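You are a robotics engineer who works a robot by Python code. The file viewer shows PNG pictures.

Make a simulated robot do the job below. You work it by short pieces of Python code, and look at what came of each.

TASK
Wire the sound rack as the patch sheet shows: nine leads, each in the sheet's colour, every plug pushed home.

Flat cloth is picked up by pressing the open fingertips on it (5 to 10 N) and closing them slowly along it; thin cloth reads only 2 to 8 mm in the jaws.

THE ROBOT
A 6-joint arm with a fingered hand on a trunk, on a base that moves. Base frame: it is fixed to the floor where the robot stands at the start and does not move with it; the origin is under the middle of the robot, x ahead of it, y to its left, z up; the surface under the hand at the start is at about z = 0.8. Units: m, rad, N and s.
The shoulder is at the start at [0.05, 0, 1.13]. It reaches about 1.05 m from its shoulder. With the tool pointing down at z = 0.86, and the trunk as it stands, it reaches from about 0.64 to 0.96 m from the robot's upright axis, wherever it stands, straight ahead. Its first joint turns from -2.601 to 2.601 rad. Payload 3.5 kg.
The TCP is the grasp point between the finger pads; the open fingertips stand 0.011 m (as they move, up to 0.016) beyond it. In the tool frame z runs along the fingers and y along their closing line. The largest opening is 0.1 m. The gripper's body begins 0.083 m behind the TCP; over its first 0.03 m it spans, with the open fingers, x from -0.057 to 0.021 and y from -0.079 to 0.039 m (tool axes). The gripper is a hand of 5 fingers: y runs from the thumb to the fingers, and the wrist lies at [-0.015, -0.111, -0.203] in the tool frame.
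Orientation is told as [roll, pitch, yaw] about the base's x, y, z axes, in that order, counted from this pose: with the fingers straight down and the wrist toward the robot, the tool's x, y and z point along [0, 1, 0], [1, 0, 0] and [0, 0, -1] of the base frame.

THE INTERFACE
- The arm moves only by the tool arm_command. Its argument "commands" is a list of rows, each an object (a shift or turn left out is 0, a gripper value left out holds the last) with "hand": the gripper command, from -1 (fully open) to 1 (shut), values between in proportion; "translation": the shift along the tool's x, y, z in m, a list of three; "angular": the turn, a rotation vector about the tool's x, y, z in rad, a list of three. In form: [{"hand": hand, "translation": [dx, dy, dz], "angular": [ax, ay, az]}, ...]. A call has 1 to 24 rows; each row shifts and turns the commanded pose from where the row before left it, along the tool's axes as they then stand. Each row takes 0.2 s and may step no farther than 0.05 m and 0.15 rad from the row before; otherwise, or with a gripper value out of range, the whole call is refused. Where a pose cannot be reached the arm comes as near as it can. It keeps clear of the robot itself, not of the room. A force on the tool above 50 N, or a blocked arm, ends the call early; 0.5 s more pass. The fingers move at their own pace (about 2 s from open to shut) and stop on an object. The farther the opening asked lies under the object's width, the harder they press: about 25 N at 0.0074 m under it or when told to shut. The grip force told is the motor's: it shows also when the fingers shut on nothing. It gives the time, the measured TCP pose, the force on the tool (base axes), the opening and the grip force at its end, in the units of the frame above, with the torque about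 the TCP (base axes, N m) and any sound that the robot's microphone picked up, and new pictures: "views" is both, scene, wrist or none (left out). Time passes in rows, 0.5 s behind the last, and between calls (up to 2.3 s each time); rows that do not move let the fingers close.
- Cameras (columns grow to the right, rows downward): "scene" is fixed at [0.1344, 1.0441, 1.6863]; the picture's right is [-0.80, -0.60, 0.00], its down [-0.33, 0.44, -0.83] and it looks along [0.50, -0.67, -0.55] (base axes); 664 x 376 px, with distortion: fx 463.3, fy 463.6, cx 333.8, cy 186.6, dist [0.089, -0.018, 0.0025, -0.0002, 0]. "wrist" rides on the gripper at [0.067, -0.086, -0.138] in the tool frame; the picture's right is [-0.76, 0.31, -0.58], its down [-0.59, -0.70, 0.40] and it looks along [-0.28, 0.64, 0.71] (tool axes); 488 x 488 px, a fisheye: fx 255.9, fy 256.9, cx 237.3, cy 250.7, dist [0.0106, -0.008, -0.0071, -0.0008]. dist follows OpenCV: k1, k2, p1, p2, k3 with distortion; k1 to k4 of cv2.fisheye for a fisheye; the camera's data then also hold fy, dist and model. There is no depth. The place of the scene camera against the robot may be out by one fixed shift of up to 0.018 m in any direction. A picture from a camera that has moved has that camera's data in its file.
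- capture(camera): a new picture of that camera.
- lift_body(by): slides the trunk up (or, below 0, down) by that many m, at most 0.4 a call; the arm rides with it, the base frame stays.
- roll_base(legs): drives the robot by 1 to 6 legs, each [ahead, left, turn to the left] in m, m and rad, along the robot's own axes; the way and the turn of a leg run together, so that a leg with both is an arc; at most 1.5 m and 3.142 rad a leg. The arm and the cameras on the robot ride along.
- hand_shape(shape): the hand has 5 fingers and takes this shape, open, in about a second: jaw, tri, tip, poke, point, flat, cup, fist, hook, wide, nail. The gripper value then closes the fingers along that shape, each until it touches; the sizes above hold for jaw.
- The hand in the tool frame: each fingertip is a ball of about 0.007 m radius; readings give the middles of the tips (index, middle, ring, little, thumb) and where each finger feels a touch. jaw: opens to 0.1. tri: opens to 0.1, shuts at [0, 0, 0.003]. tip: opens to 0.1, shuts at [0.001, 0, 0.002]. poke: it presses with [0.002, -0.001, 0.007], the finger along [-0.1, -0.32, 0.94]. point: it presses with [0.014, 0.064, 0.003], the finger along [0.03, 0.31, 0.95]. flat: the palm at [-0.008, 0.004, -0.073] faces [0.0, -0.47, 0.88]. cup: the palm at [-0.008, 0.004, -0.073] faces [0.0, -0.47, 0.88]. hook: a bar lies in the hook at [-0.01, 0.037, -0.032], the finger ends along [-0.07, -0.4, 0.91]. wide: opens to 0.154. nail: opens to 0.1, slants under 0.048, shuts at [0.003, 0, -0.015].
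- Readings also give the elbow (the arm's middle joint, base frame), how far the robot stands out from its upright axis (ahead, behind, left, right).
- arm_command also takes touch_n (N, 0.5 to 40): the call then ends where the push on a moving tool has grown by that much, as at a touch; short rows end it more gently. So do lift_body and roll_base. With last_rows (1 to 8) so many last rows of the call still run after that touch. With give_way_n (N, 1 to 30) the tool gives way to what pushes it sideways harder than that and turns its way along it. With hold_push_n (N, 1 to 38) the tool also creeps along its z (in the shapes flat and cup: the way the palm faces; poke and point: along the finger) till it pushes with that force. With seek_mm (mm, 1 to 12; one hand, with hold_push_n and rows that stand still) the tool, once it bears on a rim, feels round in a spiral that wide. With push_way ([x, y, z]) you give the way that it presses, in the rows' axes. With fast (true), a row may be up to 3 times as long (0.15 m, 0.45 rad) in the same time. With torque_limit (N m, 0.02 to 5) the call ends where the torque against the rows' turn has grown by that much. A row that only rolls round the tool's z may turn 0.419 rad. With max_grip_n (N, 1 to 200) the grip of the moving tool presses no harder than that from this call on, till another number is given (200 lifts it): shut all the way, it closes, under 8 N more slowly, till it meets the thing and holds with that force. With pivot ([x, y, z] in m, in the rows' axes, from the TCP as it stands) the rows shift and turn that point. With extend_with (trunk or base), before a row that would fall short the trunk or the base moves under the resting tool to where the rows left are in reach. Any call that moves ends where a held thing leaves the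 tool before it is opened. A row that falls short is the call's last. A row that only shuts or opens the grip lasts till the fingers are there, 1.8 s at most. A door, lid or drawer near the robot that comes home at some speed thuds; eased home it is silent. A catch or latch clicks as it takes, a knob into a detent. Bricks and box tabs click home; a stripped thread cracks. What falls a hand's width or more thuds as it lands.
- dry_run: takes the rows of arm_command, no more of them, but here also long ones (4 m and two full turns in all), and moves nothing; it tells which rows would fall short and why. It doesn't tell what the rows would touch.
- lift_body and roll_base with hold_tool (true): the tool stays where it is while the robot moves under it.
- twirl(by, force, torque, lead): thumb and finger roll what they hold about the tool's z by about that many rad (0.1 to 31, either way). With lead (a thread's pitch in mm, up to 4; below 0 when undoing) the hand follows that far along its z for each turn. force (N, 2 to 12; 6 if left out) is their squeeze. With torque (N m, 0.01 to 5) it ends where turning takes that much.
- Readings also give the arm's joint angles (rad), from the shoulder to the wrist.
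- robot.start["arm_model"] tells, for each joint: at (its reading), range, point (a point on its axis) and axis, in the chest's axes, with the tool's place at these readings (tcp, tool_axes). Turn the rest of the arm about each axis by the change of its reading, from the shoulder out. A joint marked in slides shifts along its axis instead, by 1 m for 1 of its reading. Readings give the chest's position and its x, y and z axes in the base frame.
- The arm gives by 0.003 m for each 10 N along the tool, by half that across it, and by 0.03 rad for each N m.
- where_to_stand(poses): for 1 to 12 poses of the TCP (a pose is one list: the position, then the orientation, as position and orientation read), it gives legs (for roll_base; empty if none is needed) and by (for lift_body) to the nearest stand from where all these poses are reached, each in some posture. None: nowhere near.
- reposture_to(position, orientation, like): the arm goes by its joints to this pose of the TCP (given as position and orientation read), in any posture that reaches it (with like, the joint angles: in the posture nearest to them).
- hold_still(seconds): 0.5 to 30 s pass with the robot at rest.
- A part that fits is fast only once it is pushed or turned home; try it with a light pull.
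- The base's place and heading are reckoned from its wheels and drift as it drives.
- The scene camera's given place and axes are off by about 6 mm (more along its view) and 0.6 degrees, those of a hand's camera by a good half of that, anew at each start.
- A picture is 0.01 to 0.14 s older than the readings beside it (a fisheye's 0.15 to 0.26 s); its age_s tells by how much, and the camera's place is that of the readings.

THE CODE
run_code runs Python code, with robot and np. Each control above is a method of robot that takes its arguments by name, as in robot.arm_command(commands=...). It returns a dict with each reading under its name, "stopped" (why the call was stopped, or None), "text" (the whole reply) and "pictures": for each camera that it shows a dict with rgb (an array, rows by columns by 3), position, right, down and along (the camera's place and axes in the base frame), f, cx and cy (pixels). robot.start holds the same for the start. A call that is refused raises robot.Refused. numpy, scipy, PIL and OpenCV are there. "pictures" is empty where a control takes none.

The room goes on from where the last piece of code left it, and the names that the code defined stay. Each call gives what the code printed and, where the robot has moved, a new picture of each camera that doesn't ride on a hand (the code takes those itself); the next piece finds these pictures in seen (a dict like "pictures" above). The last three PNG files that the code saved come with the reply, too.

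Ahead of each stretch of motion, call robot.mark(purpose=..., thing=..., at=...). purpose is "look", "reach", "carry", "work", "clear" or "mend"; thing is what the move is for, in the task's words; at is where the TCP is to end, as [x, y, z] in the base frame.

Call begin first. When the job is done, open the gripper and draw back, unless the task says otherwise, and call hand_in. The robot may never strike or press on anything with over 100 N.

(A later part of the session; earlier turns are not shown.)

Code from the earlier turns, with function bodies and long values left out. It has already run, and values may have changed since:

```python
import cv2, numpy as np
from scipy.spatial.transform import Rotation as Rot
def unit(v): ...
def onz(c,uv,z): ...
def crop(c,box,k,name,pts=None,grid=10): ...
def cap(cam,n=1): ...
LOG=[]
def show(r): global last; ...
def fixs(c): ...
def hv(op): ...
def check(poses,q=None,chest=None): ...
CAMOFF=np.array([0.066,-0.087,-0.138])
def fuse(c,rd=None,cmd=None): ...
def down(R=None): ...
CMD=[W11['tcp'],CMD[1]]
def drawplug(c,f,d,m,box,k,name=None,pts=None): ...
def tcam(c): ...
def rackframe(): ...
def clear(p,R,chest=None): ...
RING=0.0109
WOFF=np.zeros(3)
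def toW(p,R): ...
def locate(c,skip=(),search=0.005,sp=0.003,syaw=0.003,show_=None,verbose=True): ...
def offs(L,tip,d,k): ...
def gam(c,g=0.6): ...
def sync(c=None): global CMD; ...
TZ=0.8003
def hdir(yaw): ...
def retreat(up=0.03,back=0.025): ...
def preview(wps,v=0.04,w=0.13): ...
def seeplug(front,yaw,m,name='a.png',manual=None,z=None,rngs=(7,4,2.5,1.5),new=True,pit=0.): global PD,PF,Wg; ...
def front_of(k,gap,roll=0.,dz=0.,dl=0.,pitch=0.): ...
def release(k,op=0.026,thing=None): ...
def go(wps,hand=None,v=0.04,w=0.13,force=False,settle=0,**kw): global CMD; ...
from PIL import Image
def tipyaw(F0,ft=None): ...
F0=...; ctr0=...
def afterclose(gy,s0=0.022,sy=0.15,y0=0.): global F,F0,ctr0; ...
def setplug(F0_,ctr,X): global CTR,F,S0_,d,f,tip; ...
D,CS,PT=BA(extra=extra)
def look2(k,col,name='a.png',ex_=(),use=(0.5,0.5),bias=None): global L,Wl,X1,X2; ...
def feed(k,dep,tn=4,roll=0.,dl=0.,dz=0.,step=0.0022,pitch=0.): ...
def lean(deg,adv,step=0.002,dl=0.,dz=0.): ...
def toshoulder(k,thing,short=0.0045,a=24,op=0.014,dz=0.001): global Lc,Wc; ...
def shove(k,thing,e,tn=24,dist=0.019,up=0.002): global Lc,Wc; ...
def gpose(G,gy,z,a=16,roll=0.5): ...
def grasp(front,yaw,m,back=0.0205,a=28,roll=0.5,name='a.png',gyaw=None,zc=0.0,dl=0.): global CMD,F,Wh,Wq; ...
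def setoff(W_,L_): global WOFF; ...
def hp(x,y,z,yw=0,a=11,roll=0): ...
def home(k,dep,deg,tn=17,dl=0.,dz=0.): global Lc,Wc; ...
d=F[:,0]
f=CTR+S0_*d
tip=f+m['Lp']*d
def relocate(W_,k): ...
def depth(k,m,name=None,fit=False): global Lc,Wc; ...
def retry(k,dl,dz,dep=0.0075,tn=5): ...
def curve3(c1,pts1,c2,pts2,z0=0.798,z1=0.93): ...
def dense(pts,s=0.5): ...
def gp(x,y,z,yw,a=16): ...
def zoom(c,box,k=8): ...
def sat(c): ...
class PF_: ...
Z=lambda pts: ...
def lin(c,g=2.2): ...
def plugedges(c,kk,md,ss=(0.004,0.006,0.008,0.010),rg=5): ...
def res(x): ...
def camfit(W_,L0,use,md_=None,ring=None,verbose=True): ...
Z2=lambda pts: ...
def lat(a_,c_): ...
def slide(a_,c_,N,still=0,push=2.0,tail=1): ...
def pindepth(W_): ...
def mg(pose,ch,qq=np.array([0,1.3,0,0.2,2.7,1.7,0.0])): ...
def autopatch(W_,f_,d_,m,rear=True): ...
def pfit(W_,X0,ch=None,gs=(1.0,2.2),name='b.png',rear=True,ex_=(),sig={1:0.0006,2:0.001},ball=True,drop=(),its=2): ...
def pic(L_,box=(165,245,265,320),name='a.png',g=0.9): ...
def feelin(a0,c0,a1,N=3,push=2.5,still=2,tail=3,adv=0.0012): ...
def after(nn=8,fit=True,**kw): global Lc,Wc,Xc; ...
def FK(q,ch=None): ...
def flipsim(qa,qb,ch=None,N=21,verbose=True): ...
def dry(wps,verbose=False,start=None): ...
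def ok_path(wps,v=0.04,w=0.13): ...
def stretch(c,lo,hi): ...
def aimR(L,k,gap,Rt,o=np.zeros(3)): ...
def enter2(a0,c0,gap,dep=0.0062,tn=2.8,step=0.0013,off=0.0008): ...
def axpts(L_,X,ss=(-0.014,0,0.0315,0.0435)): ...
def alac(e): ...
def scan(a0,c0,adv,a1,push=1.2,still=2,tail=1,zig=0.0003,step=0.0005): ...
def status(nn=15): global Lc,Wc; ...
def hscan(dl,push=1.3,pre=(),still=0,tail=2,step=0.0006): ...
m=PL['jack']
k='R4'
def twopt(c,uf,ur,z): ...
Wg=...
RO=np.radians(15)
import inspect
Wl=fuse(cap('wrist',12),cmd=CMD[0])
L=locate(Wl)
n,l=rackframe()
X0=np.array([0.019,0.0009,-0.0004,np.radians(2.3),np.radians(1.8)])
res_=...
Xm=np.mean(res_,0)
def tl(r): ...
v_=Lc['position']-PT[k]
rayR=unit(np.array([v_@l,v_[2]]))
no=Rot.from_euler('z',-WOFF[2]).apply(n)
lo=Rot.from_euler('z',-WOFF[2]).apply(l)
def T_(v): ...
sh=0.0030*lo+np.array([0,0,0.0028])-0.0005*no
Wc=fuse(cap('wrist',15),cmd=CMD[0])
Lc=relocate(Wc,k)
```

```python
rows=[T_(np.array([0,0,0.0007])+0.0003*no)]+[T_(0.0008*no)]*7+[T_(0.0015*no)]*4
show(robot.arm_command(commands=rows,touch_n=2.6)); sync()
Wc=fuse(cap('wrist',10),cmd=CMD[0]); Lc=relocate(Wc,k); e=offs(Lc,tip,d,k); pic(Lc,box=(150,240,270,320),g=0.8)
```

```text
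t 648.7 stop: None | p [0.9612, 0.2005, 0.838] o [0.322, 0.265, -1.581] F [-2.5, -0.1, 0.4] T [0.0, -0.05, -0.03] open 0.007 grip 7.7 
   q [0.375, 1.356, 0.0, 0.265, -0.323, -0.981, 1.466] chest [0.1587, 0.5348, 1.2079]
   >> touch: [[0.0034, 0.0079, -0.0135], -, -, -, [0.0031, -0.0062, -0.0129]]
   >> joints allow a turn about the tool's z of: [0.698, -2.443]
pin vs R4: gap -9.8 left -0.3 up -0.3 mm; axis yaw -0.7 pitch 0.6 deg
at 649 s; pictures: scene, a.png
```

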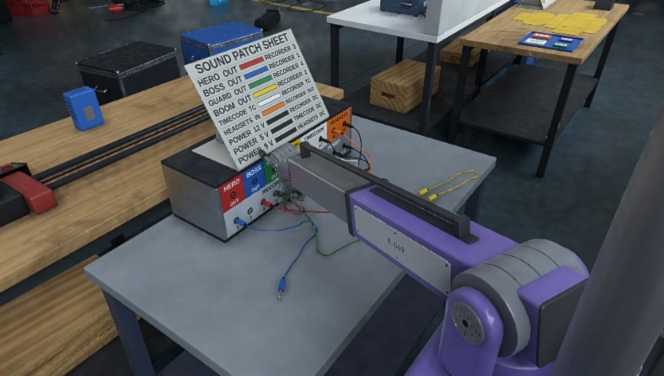

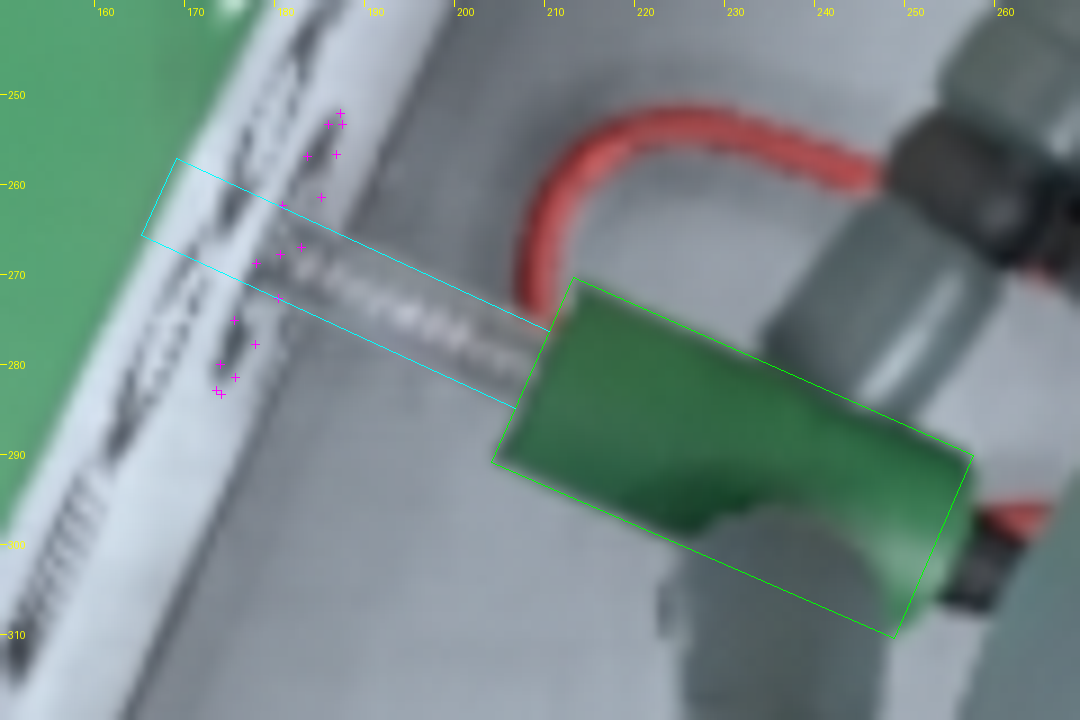

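```python
def camgap(p,R):
    pw,Rw=toW(p,R); c=pw+Rw@CAMOFF; return -(c-PT[k])@n*1e3, c[2]
print('now',camgap(*CMD))
dep=e@n
for deg in (6,7,8,9,10):
    ps=lean(deg,m['Lp']-dep); print(deg,camgap(*ps[-1]), check(ps)[0].min())
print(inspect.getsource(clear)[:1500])
```

```text
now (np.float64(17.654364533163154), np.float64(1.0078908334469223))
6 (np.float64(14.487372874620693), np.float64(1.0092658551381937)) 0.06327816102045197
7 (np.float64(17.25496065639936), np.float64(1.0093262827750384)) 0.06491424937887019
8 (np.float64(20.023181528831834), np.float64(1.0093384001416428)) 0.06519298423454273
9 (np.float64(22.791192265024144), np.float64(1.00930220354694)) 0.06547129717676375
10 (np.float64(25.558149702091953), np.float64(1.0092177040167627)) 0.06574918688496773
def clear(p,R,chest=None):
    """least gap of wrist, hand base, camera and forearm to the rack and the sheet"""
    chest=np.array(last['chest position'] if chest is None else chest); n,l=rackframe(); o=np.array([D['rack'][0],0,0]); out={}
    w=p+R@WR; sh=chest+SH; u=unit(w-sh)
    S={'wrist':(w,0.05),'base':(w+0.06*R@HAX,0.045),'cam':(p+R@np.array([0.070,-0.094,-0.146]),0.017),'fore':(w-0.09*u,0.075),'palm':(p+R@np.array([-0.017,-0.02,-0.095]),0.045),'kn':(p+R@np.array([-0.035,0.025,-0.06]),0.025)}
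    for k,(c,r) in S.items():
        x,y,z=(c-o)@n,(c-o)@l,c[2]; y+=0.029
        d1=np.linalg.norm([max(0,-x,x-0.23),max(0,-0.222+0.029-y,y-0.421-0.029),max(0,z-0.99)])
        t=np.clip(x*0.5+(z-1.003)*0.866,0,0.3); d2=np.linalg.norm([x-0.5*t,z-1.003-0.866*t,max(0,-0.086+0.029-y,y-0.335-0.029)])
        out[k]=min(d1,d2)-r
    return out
at 649 s; pictures: none, as the robot has not moved
```

```python
for deg in (7,8,9):
    ps=lean(deg,m['Lp']-dep+0.003); print(deg,{a:round(b*1e3,1) for a,b in clear(*toW(*ps[-1])).items()})
ok=home(k,dep,8,tn=18); print(ok)
```

```text
7 {'wrist': np.float64(70.6), 'base': np.float64(49.6), 'cam': np.float64(3.6), 'fore': np.float64(128.6), 'palm': np.float64(25.4), 'kn': np.float64(46.4)}
8 {'wrist': np.float64(73.3), 'base': np.float64(52.0), 'cam': np.float64(6.2), 'fore': np.float64(131.2), 'palm': np.float64(26.6), 'kn': np.float64(46.7)}
9 {'wrist': np.float64(75.9), 'base': np.float64(54.3), 'cam': np.float64(8.7), 'fore': np.float64(133.8), 'palm': np.float64(27.8), 'kn': np.float64(47.0)}
t 652.2 stop: None | p [0.9871, 0.2006, 0.84] o [0.468, 0.262, -1.548] F [-13.8, 0.7, 1.1] T [0.05, -0.11, -0.02] open 0.0064 grip 10.8 
   q [0.375, 1.34, 0.0, 0.267, -0.298, -0.84, 1.515] chest [0.1563, 0.5361, 1.2088]
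   >> touch: [[0.0029, 0.0079, -0.0114], -, -, -, [0.0026, -0.0065, -0.0105]]
   >> joints allow a turn about the tool's z of: [0.698, -0.698]
   >> heard: snap
no sockets
True
at 652 s; pictures: scene, a.png
```

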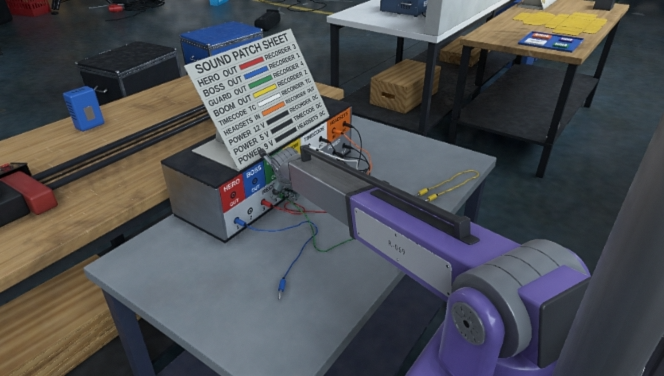

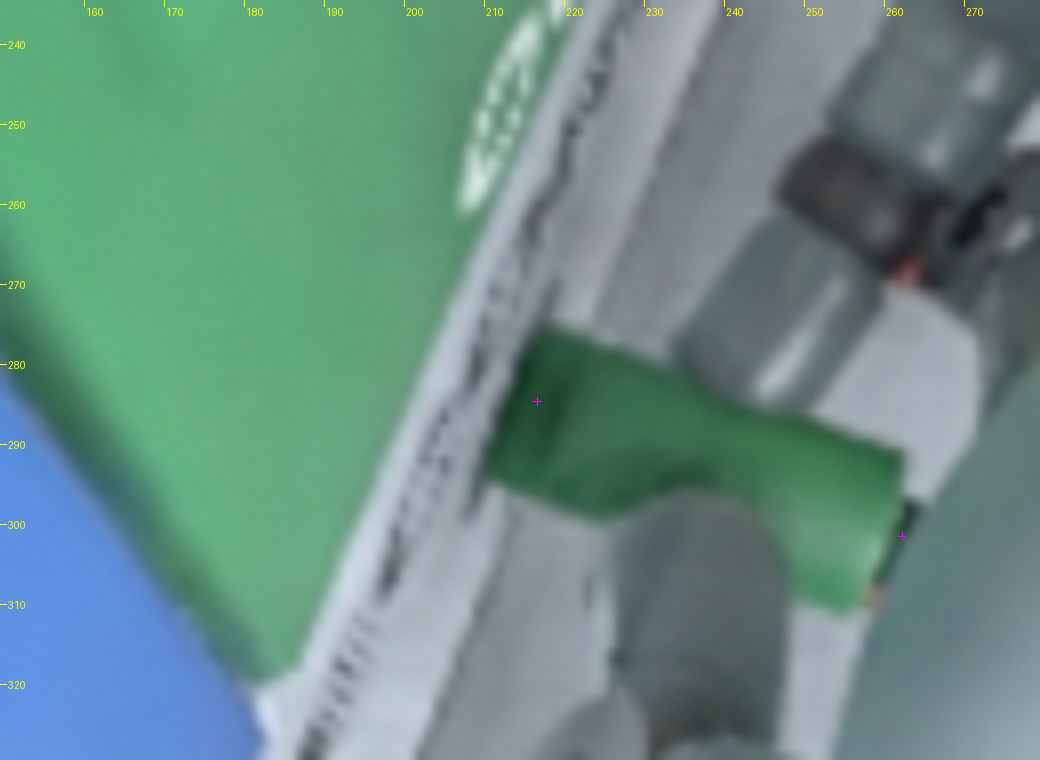

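```python
release(k,op=0.021,thing='green plug in RECORDER IN 4')
S=cap('scene',6); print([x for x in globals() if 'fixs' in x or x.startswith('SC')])
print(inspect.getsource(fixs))
Wx=fuse(cap('wrist',4),cmd=CMD[0])
Image.fromarray(np.clip(gam(Wx,0.8)['rgb'],0,255).astype(np.uint8)).resize((976,976),Image.BICUBIC).save('b.png')
Image.fromarray(zoom(S,(220,130,500,330),4)).save('c.png')
```

```text
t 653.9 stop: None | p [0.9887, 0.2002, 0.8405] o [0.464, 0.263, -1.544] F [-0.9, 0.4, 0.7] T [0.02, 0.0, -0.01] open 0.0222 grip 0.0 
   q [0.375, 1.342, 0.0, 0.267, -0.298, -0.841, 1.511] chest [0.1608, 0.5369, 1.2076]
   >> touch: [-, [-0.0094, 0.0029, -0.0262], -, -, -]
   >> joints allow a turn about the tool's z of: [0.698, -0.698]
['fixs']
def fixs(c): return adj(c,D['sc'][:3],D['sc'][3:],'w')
at 654 s; pictures: scene, b.png, c.png
```

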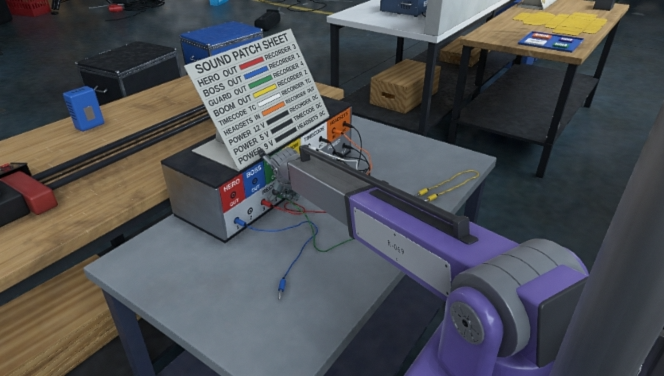

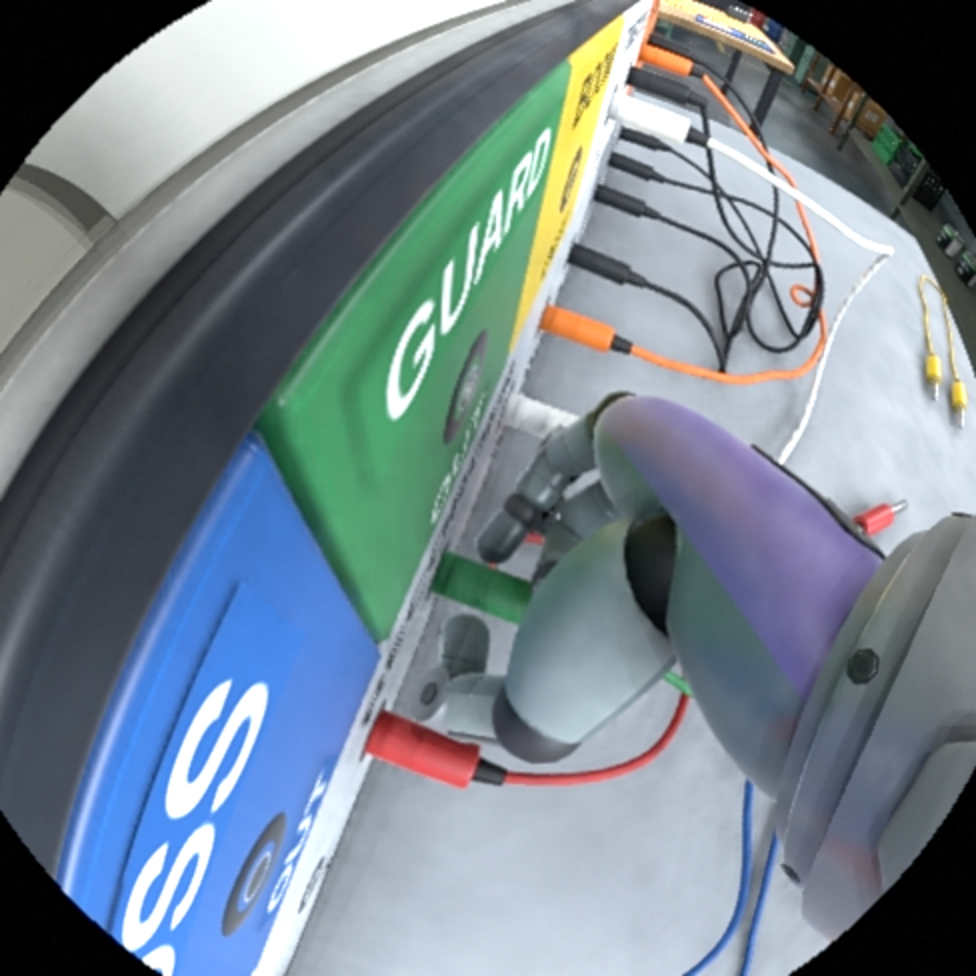

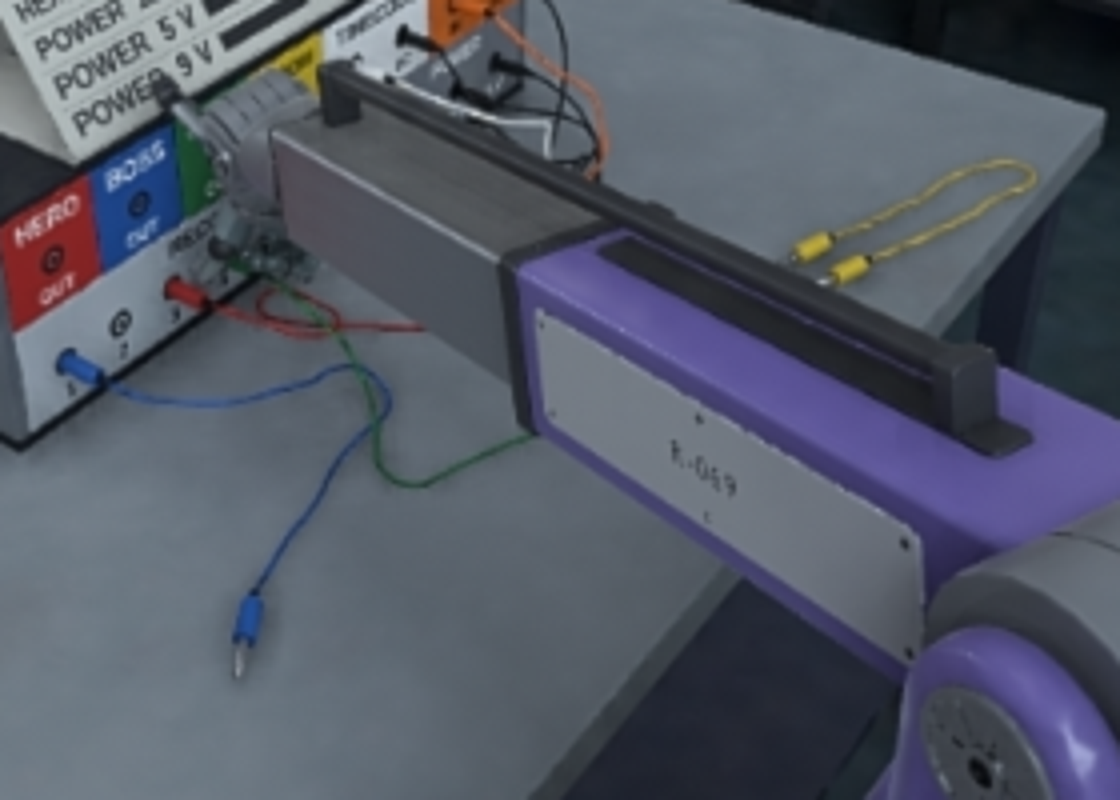

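```python
crop(gam(Wl,0.8),(425,230,475,290),14,'a.png')
c=L
for u in [(450.5,245),(449.3,258)]: print(u,onz(c,u,TZ+0.0072)[0])
print(onz(fixs(S),(355,238.5),TZ+0.002)[0], onz(fixs(S),(323,251),TZ+0.002)[0])
```

```text
(450.5, 245) [0.6379 0.0141 0.8075]
(449.3, 258) [0.6462 0.0405 0.8075]
[0.7091 0.1837 0.8023] [0.7497 0.2808 0.8023]
at 654 s; pictures: a.png
```

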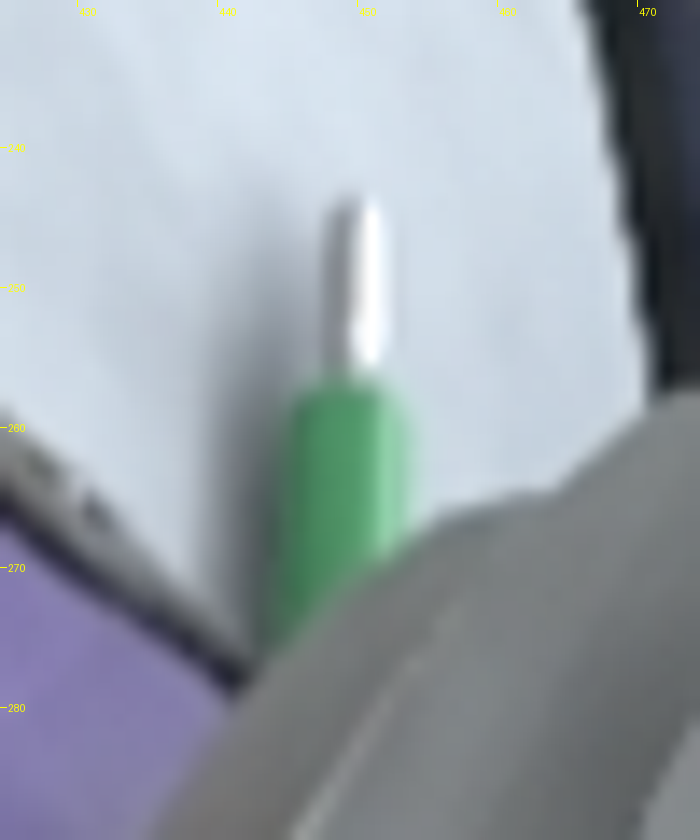

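```python
t0=onz(L,(449.6,243.3),TZ+0.0072)[0]; f0=onz(L,(448.7,258),TZ+0.0072)[0]; r0=onz(L,(447.0,272),TZ+0.0072)[0]
print(t0,f0,r0,np.linalg.norm(t0-f0),np.degrees(np.arctan2(*(t0-f0)[[1,0]])),np.degrees(np.arctan2(*(t0-r0)[[1,0]])))
yw=np.arctan2(*(t0-r0)[[1,0]]); G=f0-0.022*hdir(yw)
for y_ in (-95,-100,-105,-110):
  for a_ in (16,20,24):
    wps=[retreat(0.035,0.03),gp(0.85,0.15,0.90,-35,22),gp(G[0],G[1],TZ+0.036,y_,a_),gp(G[0],G[1],TZ+0.0078,y_,a_)]
    print(y_,a_,end=' '); preview(wps)
```

```text
[0.6402 0.0121 0.8075] [0.6481 0.0412 0.8075] [0.6562 0.0672 0.8075] 0.03018527755836869 -105.04105749331517 -106.20280422727313
-95 16 rows 17 margins [1.9197 0.5983 0.0764 2.1135 0.2729 0.2732] jump 0.15 q [ 0.646   1.2615  0.      0.2552 -0.534  -1.716   2.7288] {'wrist': 0.111, 'base': 0.082, 'cam': 0.047, 'fore': 0.167, 'palm': 0.057, 'kn': 0.079}
-95 20 rows 17 margins [1.9345 0.5888 0.0778 2.1078 0.2948 0.221 ] jump 0.15 q [ 0.6311  1.2521  0.      0.2508 -0.5792 -1.6944  2.781 ] {'wrist': 0.111, 'base': 0.082, 'cam': 0.047, 'fore': 0.167, 'palm': 0.057, 'kn': 0.079}
-95 24 rows 17 margins [1.9492 0.5784 0.0778 2.1021 0.3142 0.1675] jump 0.15 q [ 0.6165  1.2416  0.      0.2471 -0.6256 -1.6754  2.8344] {'wrist': 0.111, 'base': 0.082, 'cam': 0.047, 'fore': 0.167, 'palm': 0.057, 'kn': 0.079}
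-100 16 rows 18 margins [1.9119 0.6024 0.0669 2.1119 0.2324 0.2084] jump 0.15 q [ 0.6538  1.2656  0.      0.2647 -0.4994 -1.7569  2.7935] {'wrist': 0.111, 'base': 0.081, 'cam': 0.047, 'fore': 0.166, 'palm': 0.057, 'kn': 0.078}
-100 20 rows 18 margins [1.9272 0.5934 0.0705 2.1073 0.2509 0.1585] jump 0.15 q [ 0.6385  1.2567  0.      0.2611 -0.5453 -1.7388  2.8435] {'wrist': 0.111, 'base': 0.081, 'cam': 0.047, 'fore': 0.166, 'palm': 0.057, 'kn': 0.078}
-100 24 rows 18 margins [1.9422 0.5835 0.0735 2.1027 0.267  0.1075] jump 0.15 q [ 0.6234  1.2467  0.      0.2582 -0.5922 -1.7231  2.8944] {'wrist': 0.111, 'base': 0.081, 'cam': 0.047, 'fore': 0.166, 'palm': 0.057, 'kn': 0.078}
-105 16 rows 18 margins [1.9031 0.6062 0.0578 2.1099 0.1938 0.1424] jump 0.15 q [ 0.6626  1.2694  0.      0.2738 -0.4625 -1.7949  2.8596] {'wrist': 0.111, 'base': 0.082, 'cam': 0.048, 'fore': 0.167, 'palm': 0.058, 'kn': 0.08}
-105 20 rows 18 margins [1.9187 0.5977 0.0606 2.109  0.2088 0.0947] jump 0.15 q [ 0.6469  1.2609  0.      0.271  -0.5092 -1.7802  2.9073] {'wrist': 0.111, 'base': 0.082, 'cam': 0.048, 'fore': 0.167, 'palm': 0.058, 'kn': 0.08}
-105 24 rows 18 margins [1.934  0.5883 0.0628 2.1024 0.2216 0.0462] jump 0.15 q [ 0.6316  1.2515  0.      0.2688 -0.5566 -1.7678  2.9558] {'wrist': 0.111, 'base': 0.082, 'cam': 0.048, 'fore': 0.167, 'palm': 0.058, 'kn': 0.08}
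-110 16 rows 19 margins [1.8934 0.6097 0.0492 2.1134 0.1593 0.0749] jump 0.15 q [ 0.6722  1.2729  0.      0.2824 -0.4235 -1.8299  2.9271] {'wrist': 0.111, 'base': 0.082, 'cam': 0.047, 'fore': 0.167, 'palm': 0.057, 'kn': 0.079}
-110 20 rows 19 margins [1.9093 0.6017 0.0512 2.1082 0.1709 0.0294] jump 0.15 q [ 0.6563  1.2649  0.      0.2804 -0.4709 -1.8186  2.9726] {'wrist': 0.111, 'base': 0.082, 'cam': 0.047, 'fore': 0.167, 'palm': 0.057, 'kn': 0.079}
-110 24 rows 19 margins [ 1.9248  0.5927  0.0526  2.1029  0.1802 -0.0168] jump 0.15 q [ 0.6408  1.2559  0.      0.279  -0.5187 -1.8096  3.0187] {'wrist': 0.111, 'base': 0.082, 'cam': 0.047, 'fore': 0.167, 'palm': 0.057, 'kn': 0.079}
at 654 s; pictures: none, as the robot has not moved
```

```python
def retreatR(up=0.03,back=0.025,roll=0.):
    n,l=rackframe(); return (CMD[0]-back*n+up*(np.cos(roll)*np.array([0,0,1.])-np.sin(roll)*l),CMD[1])
print(RO)
yd=-105.5
wps=[retreatR(0.033,0.022,RO),gp(0.84,0.165,0.895,-38,23),gp(G[0],G[1],TZ+0.036,yd,20)]
preview(wps); print(ok_path(wps))
robot.mark(purpose='reach',thing='green lead: second plug',at=[float(x) for x in wps[-1][0]])
go(wps,hand=hv(0.023),settle=2)
fr,yw=seeplug(f0,np.radians(yd),m)
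Image.fromarray(np.clip(gam(Wg,0.8)['rgb'],0,255).astype(np.uint8)).resize((976,976),Image.BICUBIC).save('b.png')
```

```text
0.2617993877991494
rows 17 margins [1.9178 0.6342 0.0678 2.1015 0.1914 0.1063] jump 0.16 q [ 0.6478  1.2975  0.      0.2639 -0.5096 -1.8157  2.8957] {'wrist': 0.106, 'base': 0.078, 'cam': 0.042, 'fore': 0.162, 'palm': 0.055, 'kn': 0.078}
True
t 658.2 stop: None | p [0.6506, 0.0563, 0.8201] o [0.348, -0.002, 2.861] F [0.3, -0.5, -0.5] T [0.01, -0.01, 0.01] open 0.0225 grip 0.1 
   q [0.632, 1.295, 0.0, 0.264, -0.504, -1.817, 2.901] chest [0.1604, 0.5365, 1.2075]
   >> mean force: [-0.26, -0.05, -0.06]
   >> joints allow a turn about the tool's z of: [0.0, -2.618]
fit: front 13.8 mm ahead, off left/up 3.9 0.0 mm, yaw 4.8 pitch 0.0 deg, rms 0.25 px
front [0.6533 0.0411 0.8075] yaw -100.7 box 154 267
at 658 s; pictures: scene, a.png, b.png
```

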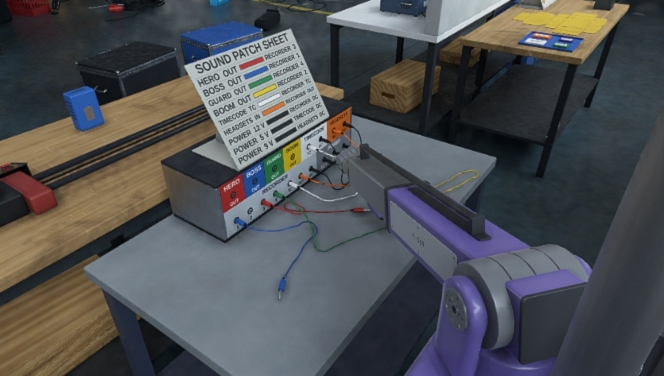

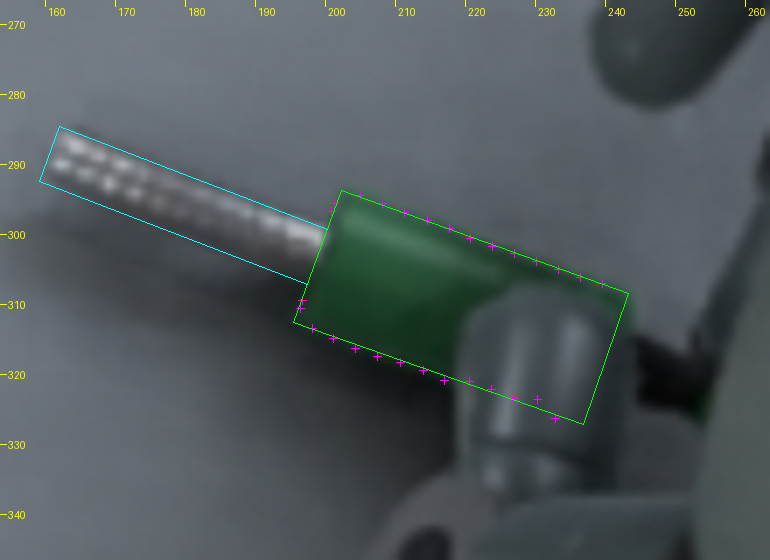

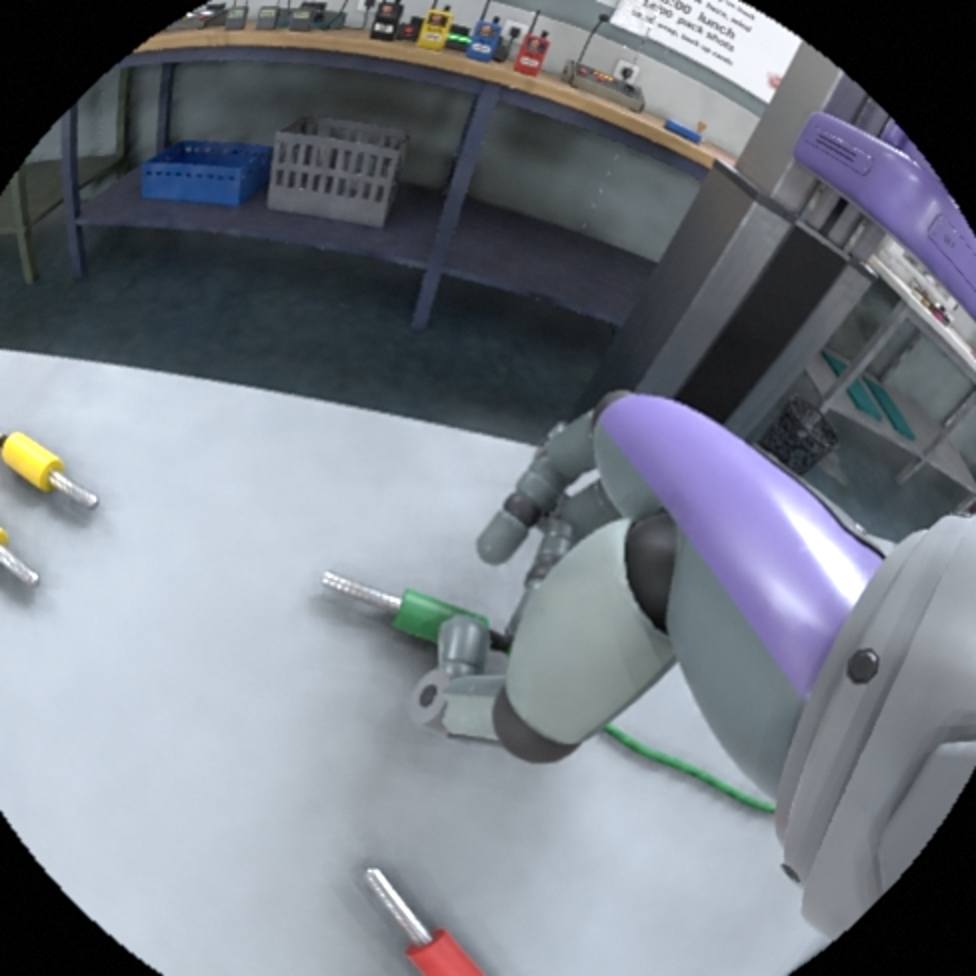

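```python
robot.mark(purpose='reach',thing='green lead: second plug',at=[float(x) for x in gp(*(fr-0.022*hdir(yw))[:2],TZ+0.0078,np.degrees(yw),20)[0]])
ok=grasp(fr,yw,m,back=0.022,a=20); print(ok)
if ok:
    show(robot.arm_command(commands=[{'hand':1.0},{}],max_grip_n=11,hold_push_n=3,push_way=down()))
    Wq=sync(fuse(cap('wrist',10))); afterclose(yw)
```

```text
t 660.3 stop: stopped in row 8: the force on the tool changed by as much as was asked; the commanded pose now lies on the row's line, as far along as the tool got | p [0.6546, 0.0568, 0.795] o [0.345, 0.01, 2.945] F [-0.1, -0.5, -0.2] T [-0.01, 0.05, 0.0] open 0.0235 grip 0.0 
   q [0.621, 1.262, 0.0, 0.264, -0.529, -1.745, 2.859] chest [0.1604, 0.5366, 1.2075]
   >> touch: [[-0.0015, 0.0166, -0.0068], -, -, -, -]
   >> joints allow a turn about the tool's z of: [0.175, -2.443]
   >> stopped in row 8: the force on the tool changed by as much as was asked; the commanded pose now lies on the row's line, as far along as the tool got
   off by [-0.0002  0.0018  0.0015]
t 663.3 stop: None | p [0.6552, 0.0569, 0.7922] o [0.345, 0.01, 2.945] F [-0.2, 0.0, 1.8] T [0.01, 0.03, 0.02] open 0.0092 grip 4.5 
   q [0.621, 1.26, 0.0, 0.264, -0.527, -1.744, 2.861] chest [0.1587, 0.5356, 1.2075]
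   >> mean force: [-0.23, 0.08, 2.21]
   >> touch: [[0.0027, 0.0067, -0.0138], -, -, -, [0.0033, -0.0092, -0.0135]]
   >> joints allow a turn about the tool's z of: [0.175, -2.443]
True
t 664.0 stop: None | p [0.6552, 0.0567, 0.7923] o [0.345, 0.01, 2.945] F [1.7, -0.2, 2.8] T [0.01, 0.0, -0.03] open 0.0087 grip 10.1 
   q [0.621, 1.26, 0.0, 0.264, -0.529, -1.744, 2.861] chest [0.1588, 0.5356, 1.2075]
   >> mean force: [0.01, -0.36, 3.03]
   >> touch: [[0.0039, 0.0068, -0.0148], -, -, -, [0.0029, -0.0081, -0.0152]]
   >> joints allow a turn about the tool's z of: [0.175, -2.443]
pinch height over axis mm [0.5 0.5]
fit: front 22.7 mm ahead, off left/up -0.1 -0.8 mm, yaw 3.7 pitch -0.1 deg, rms 0.50 px
ctr0 [ 0.003  -0.0015 -0.0146] yaw in hand 3.7, tip line 3.2
at 664 s; pictures: scene, a.png
```

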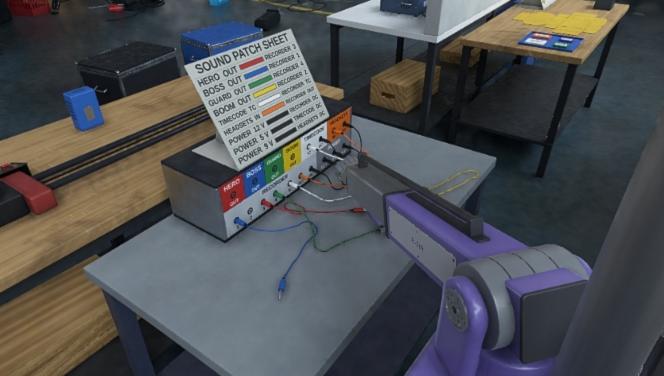

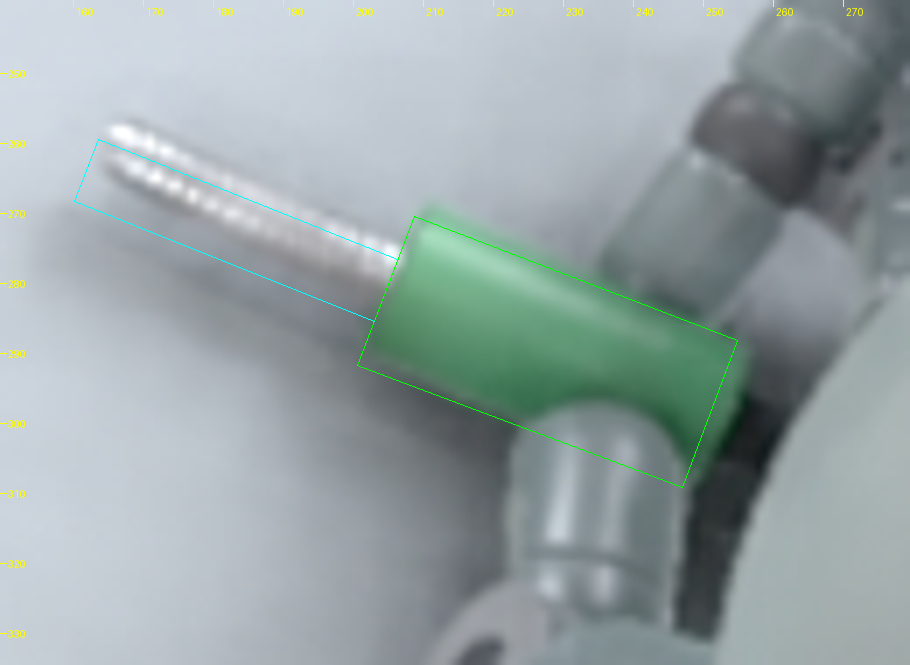

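```python
X0=np.array([0.022,0.0,0.0,np.radians(2.5),0.])
rs=[]
for ch in ([-0.6,1.0,-0.4],[0.5,0,0.5]):
    rs+=pfit(Wq,X0,ch=ch,name=None,sig={1:0.001,2:0.0003,4:0.004})
Xq=np.mean(rs[:2],0); setplug(F0,ctr0,Xq); drawplug(gam(tcam(Wq)),f,d,m,(150,240,280,335),7,'a.png')
k='GUARD'; RO=0.
P1=front_of(k,0.012)
wps=[(CMD[0]+[0.003,0.005,0.03],CMD[1]),hp(0.79,0.165,0.925,-42,21),front_of(k,0.04),P1]
preview(wps); print(ok_path(wps))
print({a:round(b*1e3,1) for a,b in clear(*toW(*front_of(k,-m['Lp']-0.003))).items()})
```

```text
s 22.4 left -0.0 up -0.1 yaw 0.3±0.3 pitch 0.1±0.2 r 7.20 L 31.70 sg 1.37 sh 0.30 Lp 29.50 rp 3.00 rms 0.53
    g 1.0 tip left 0.3 up -0.0
s 22.3 left -0.1 up -0.2 yaw -0.1±0.7 pitch 0.2±0.2 r 7.20 L 31.70 sg 1.59 sh 0.30 Lp 29.50 rp 3.00 rms 0.81
    g 2.2 tip left -0.2 up -0.0
s 22.5 left -0.0 up 0.2 yaw 1.1±0.5 pitch -0.0±0.2 r 7.20 L 31.70 sg 0.82 sh 0.30 Lp 29.50 rp 3.00 rms 1.84
    g 1.0 tip left 0.9 up 0.1
s 22.7 left 0.5 up 0.0 yaw -1.2±0.4 pitch -0.2±0.2 r 7.20 L 31.70 sg 0.82 sh 0.30 Lp 29.50 rp 3.00 rms 1.22
    g 2.2 tip left -0.6 up -0.2
rows 17 margins [1.9374 0.6166 0.0717 2.1191 0.2422 0.1473] jump 0.12 q [ 0.3544  1.4302  0.      0.2152 -0.5988 -0.9661  1.5443] {'wrist': 0.128, 'base': 0.097, 'cam': 0.063, 'fore': 0.181, 'palm': 0.065, 'kn': 0.09}
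True
{'wrist': np.float64(89.3), 'base': np.float64(58.0), 'cam': np.float64(24.0), 'fore': np.float64(142.8), 'palm': np.float64(20.3), 'kn': np.float64(45.5)}
at 664 s; pictures: scene, a.png
```

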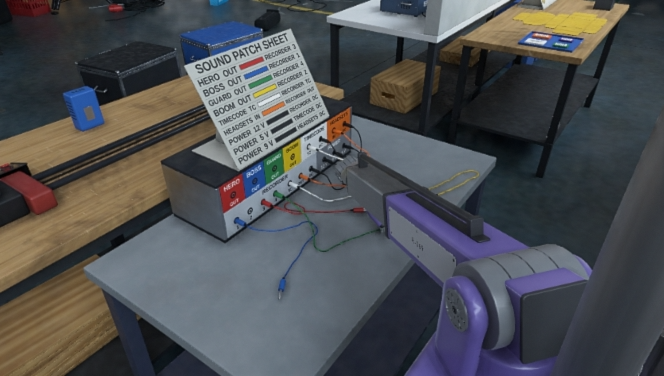

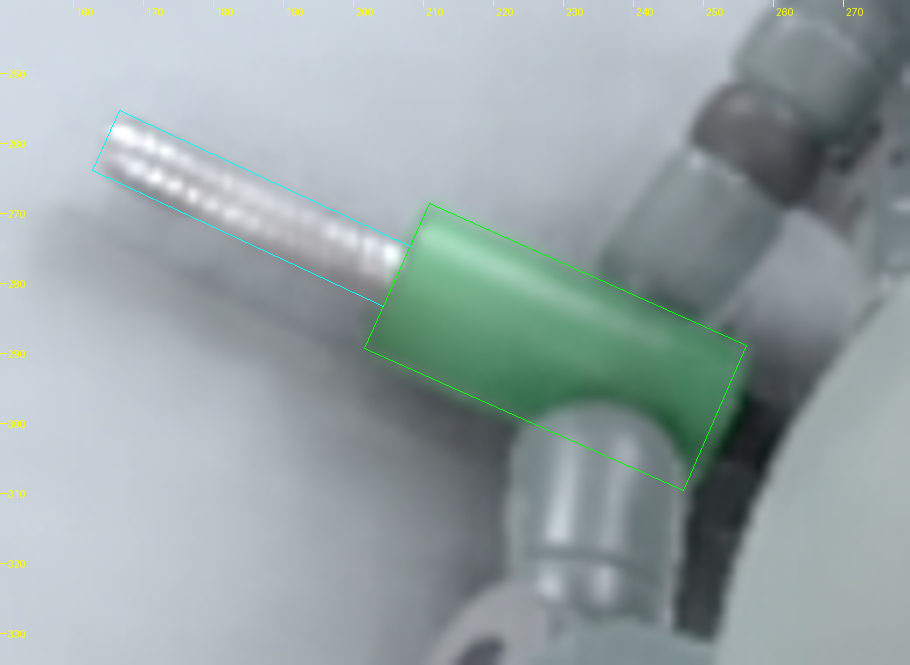

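```python
robot.mark(purpose='carry',thing='green lead: second plug to GUARD OUT',at=[float(x) for x in P1[0]])
go(wps,v=0.035,w=0.12,settle=2)
Wl=fuse(cap('wrist',15),cmd=CMD[0]); L=locate(Wl); n,l=rackframe()
e=offs(L,tip,d,k); pic(L,box=(135,225,275,330))
Image.fromarray(np.clip(gam(Wl,0.8)['rgb'],0,255).astype(np.uint8)).resize((976,976),Image.BICUBIC).save('b.png')
```

```text
t 668.3 stop: None | p [0.939, 0.1884, 0.9206] o [0.342, 0.0, -1.558] F [0.5, 0.3, -1.0] T [-0.01, 0.01, 0.01] open 0.009 grip 5.4 
   q [0.339, 1.426, 0.0, 0.216, -0.604, -0.967, 1.553] chest [0.16, 0.5352, 1.2076]
   >> mean force: [0.64, -0.14, -0.12]
   >> touch: [[0.0037, 0.0074, -0.0141], -, -, -, [0.0032, -0.0079, -0.0142]]
   >> joints allow a turn about the tool's z of: [1.222, -0.873]
   off by [ 0.0013  0.0015 -0.0038]
locate ['BOSS', 'GUARD', 'BOOM', 'R2'] shift mm [ 0.2 -0.   0.3] rot deg [ 0.04  0.05 -0.02] max res px 0.25
pin vs GUARD: gap 10.1 left 1.1 up -3.6 mm; axis yaw -0.2 pitch -0.1 deg
at 668 s; pictures: scene, a.png, b.png
```

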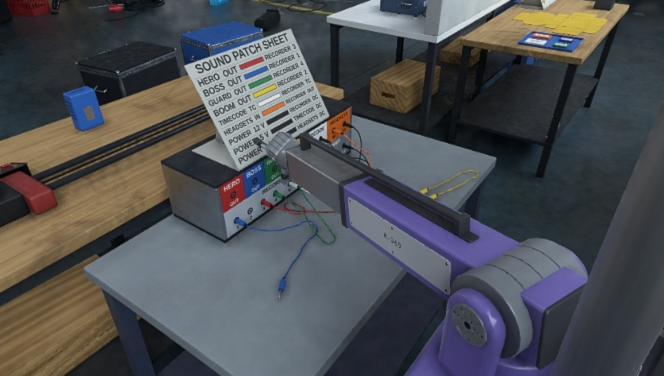

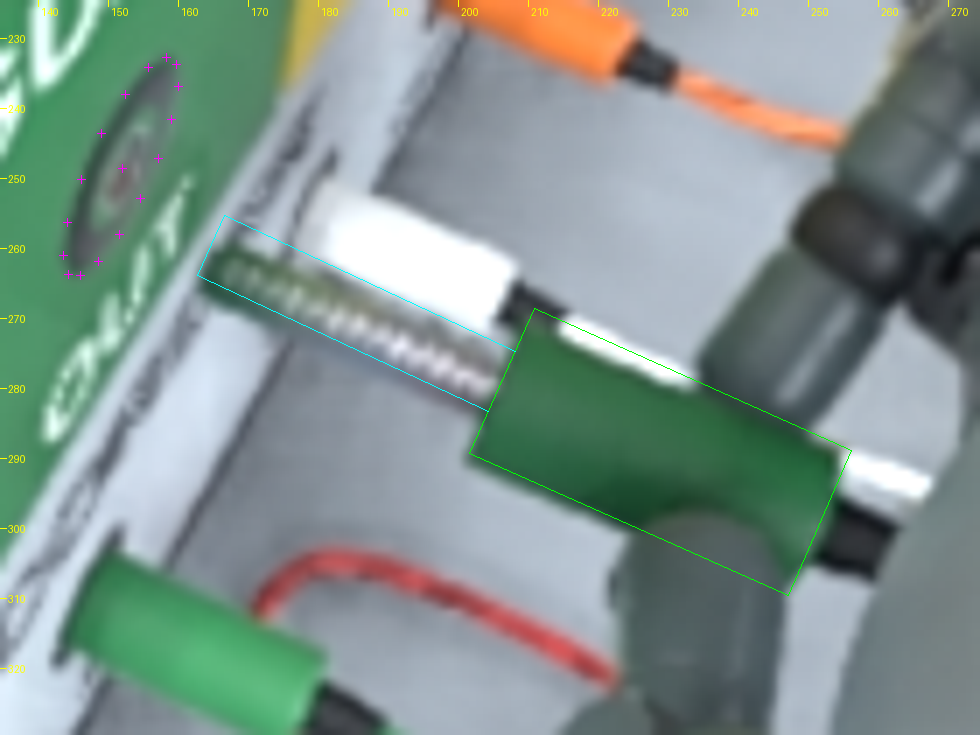

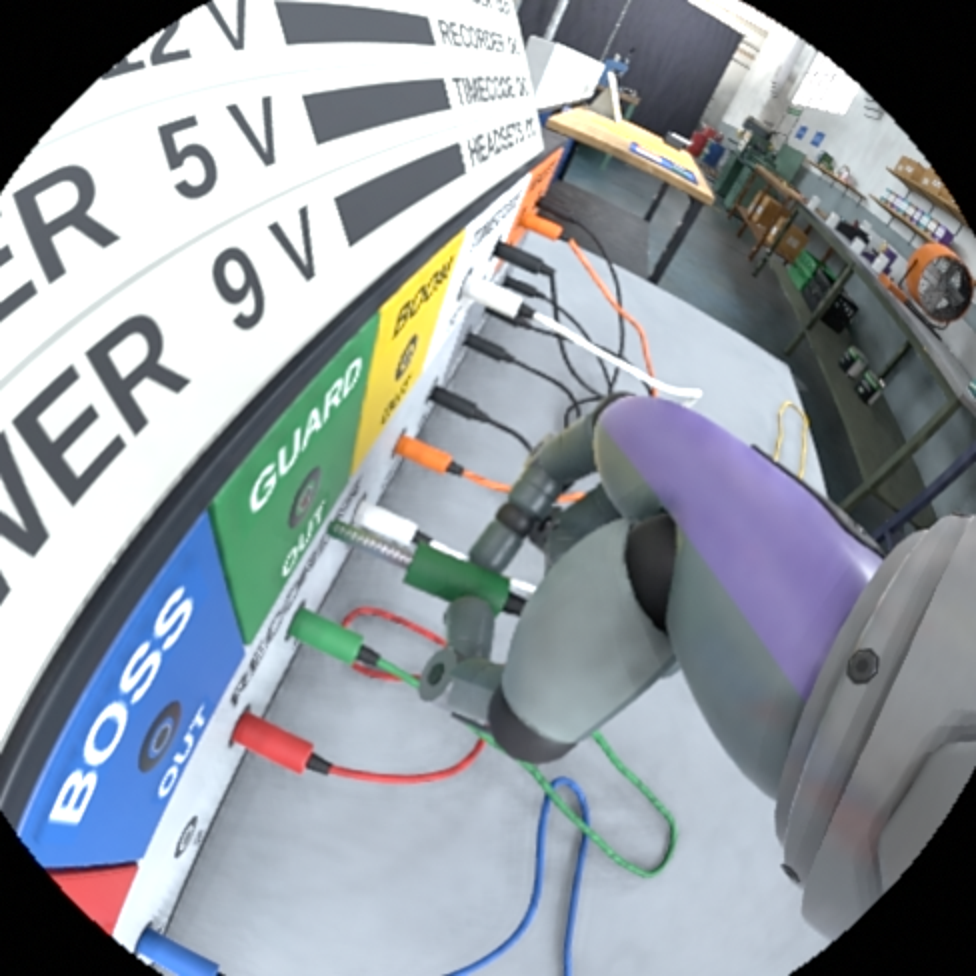

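```python
X0=np.array([0.0222,0.0003,0.0,np.radians(2.5),0.])
res_=[]
for ch in ([0.5,0,0.5],[-0.6,1.0,-0.4],None):
    print('ch',ch)
    res_+=pfit(Wl,X0,ch=ch,name='b.png' if ch is None else None)
print('tip line',np.degrees(tipyaw(F0)))
setplug(F0,ctr0,X0); e=look2(k,'green')
```

```text
ch [0.5, 0, 0.5]
s 23.0 left -0.3 up -1.5 yaw 2.7±0.7 pitch 1.3±1.1 r 7.20 L 31.70 sg 0.93 sh 0.30 Lp 29.50 rp 3.00 rms 9.44
    g 1.0 tip left 2.2 up -0.2
s 23.2 left 0.7 up 0.6 yaw 2.8±0.7 pitch 0.9±1.0 r 7.20 L 31.70 sg 0.84 sh 0.30 Lp 29.50 rp 3.00 rms 16.66
    g 2.2 tip left 3.3 up 1.4
ch [-0.6, 1.0, -0.4]
s 22.8 left -0.1 up -1.7 yaw 0.9±0.6 pitch -1.1±1.0 r 7.20 L 31.70 sg 1.51 sh 0.30 Lp 29.50 rp 3.00 rms 0.73
    g 1.0 tip left 0.7 up -2.7
s 22.8 left 0.5 up 0.6 yaw 13.4±1.3 pitch 16.7±1.6 r 7.20 L 31.70 sg 0.69 sh 0.30 Lp 29.50 rp 3.00 rms 1.38
    g 2.2 tip left 12.7 up 15.8
ch None
s 23.2 left 0.3 up -0.3 yaw 2.7±0.9 pitch 0.7±1.4 r 7.20 L 31.70 sg 0.88 sh 0.30 Lp 29.50 rp 3.00 rms 9.47
    g 1.0 tip left 2.8 up 0.3
s 23.2 left 0.5 up 0.6 yaw 4.2±0.7 pitch 1.9±1.0 r 7.20 L 31.70 sg 0.80 sh 0.30 Lp 29.50 rp 3.00 rms 15.83
    g 2.2 tip left 4.3 up 2.3
tip line 3.3063677900248845
locate ['BOSS', 'GUARD', 'BOOM', 'R2'] shift mm [0.2 0.  0.2] rot deg [ 0.02  0.06 -0.04] max res px 0.24
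fit: front 22.8 mm ahead, off left/up 0.2 -0.3 mm, yaw -0.0 pitch 1.0 deg, rms 0.19 px
s 22.8 left 0.1 up -0.7 yaw 3.7±0.4 pitch 1.0±0.7 r 7.11 L 31.29 sg 0.93 sh 0.30 Lp 29.50 rp 3.00 rms 13.46
s 22.8 left 0.7 up -0.7 yaw 1.6±0.2 pitch 1.6±0.2 r 6.78 L 31.51 sg 1.49 sh 0.30 Lp 29.50 rp 3.00 rms 0.76
tip line 3.3
pin vs GUARD: gap 9.7 left 3.9 up -3.2 mm; axis yaw 2.3 pitch 1.0 deg
at 668 s; pictures: b.png, a.png
```

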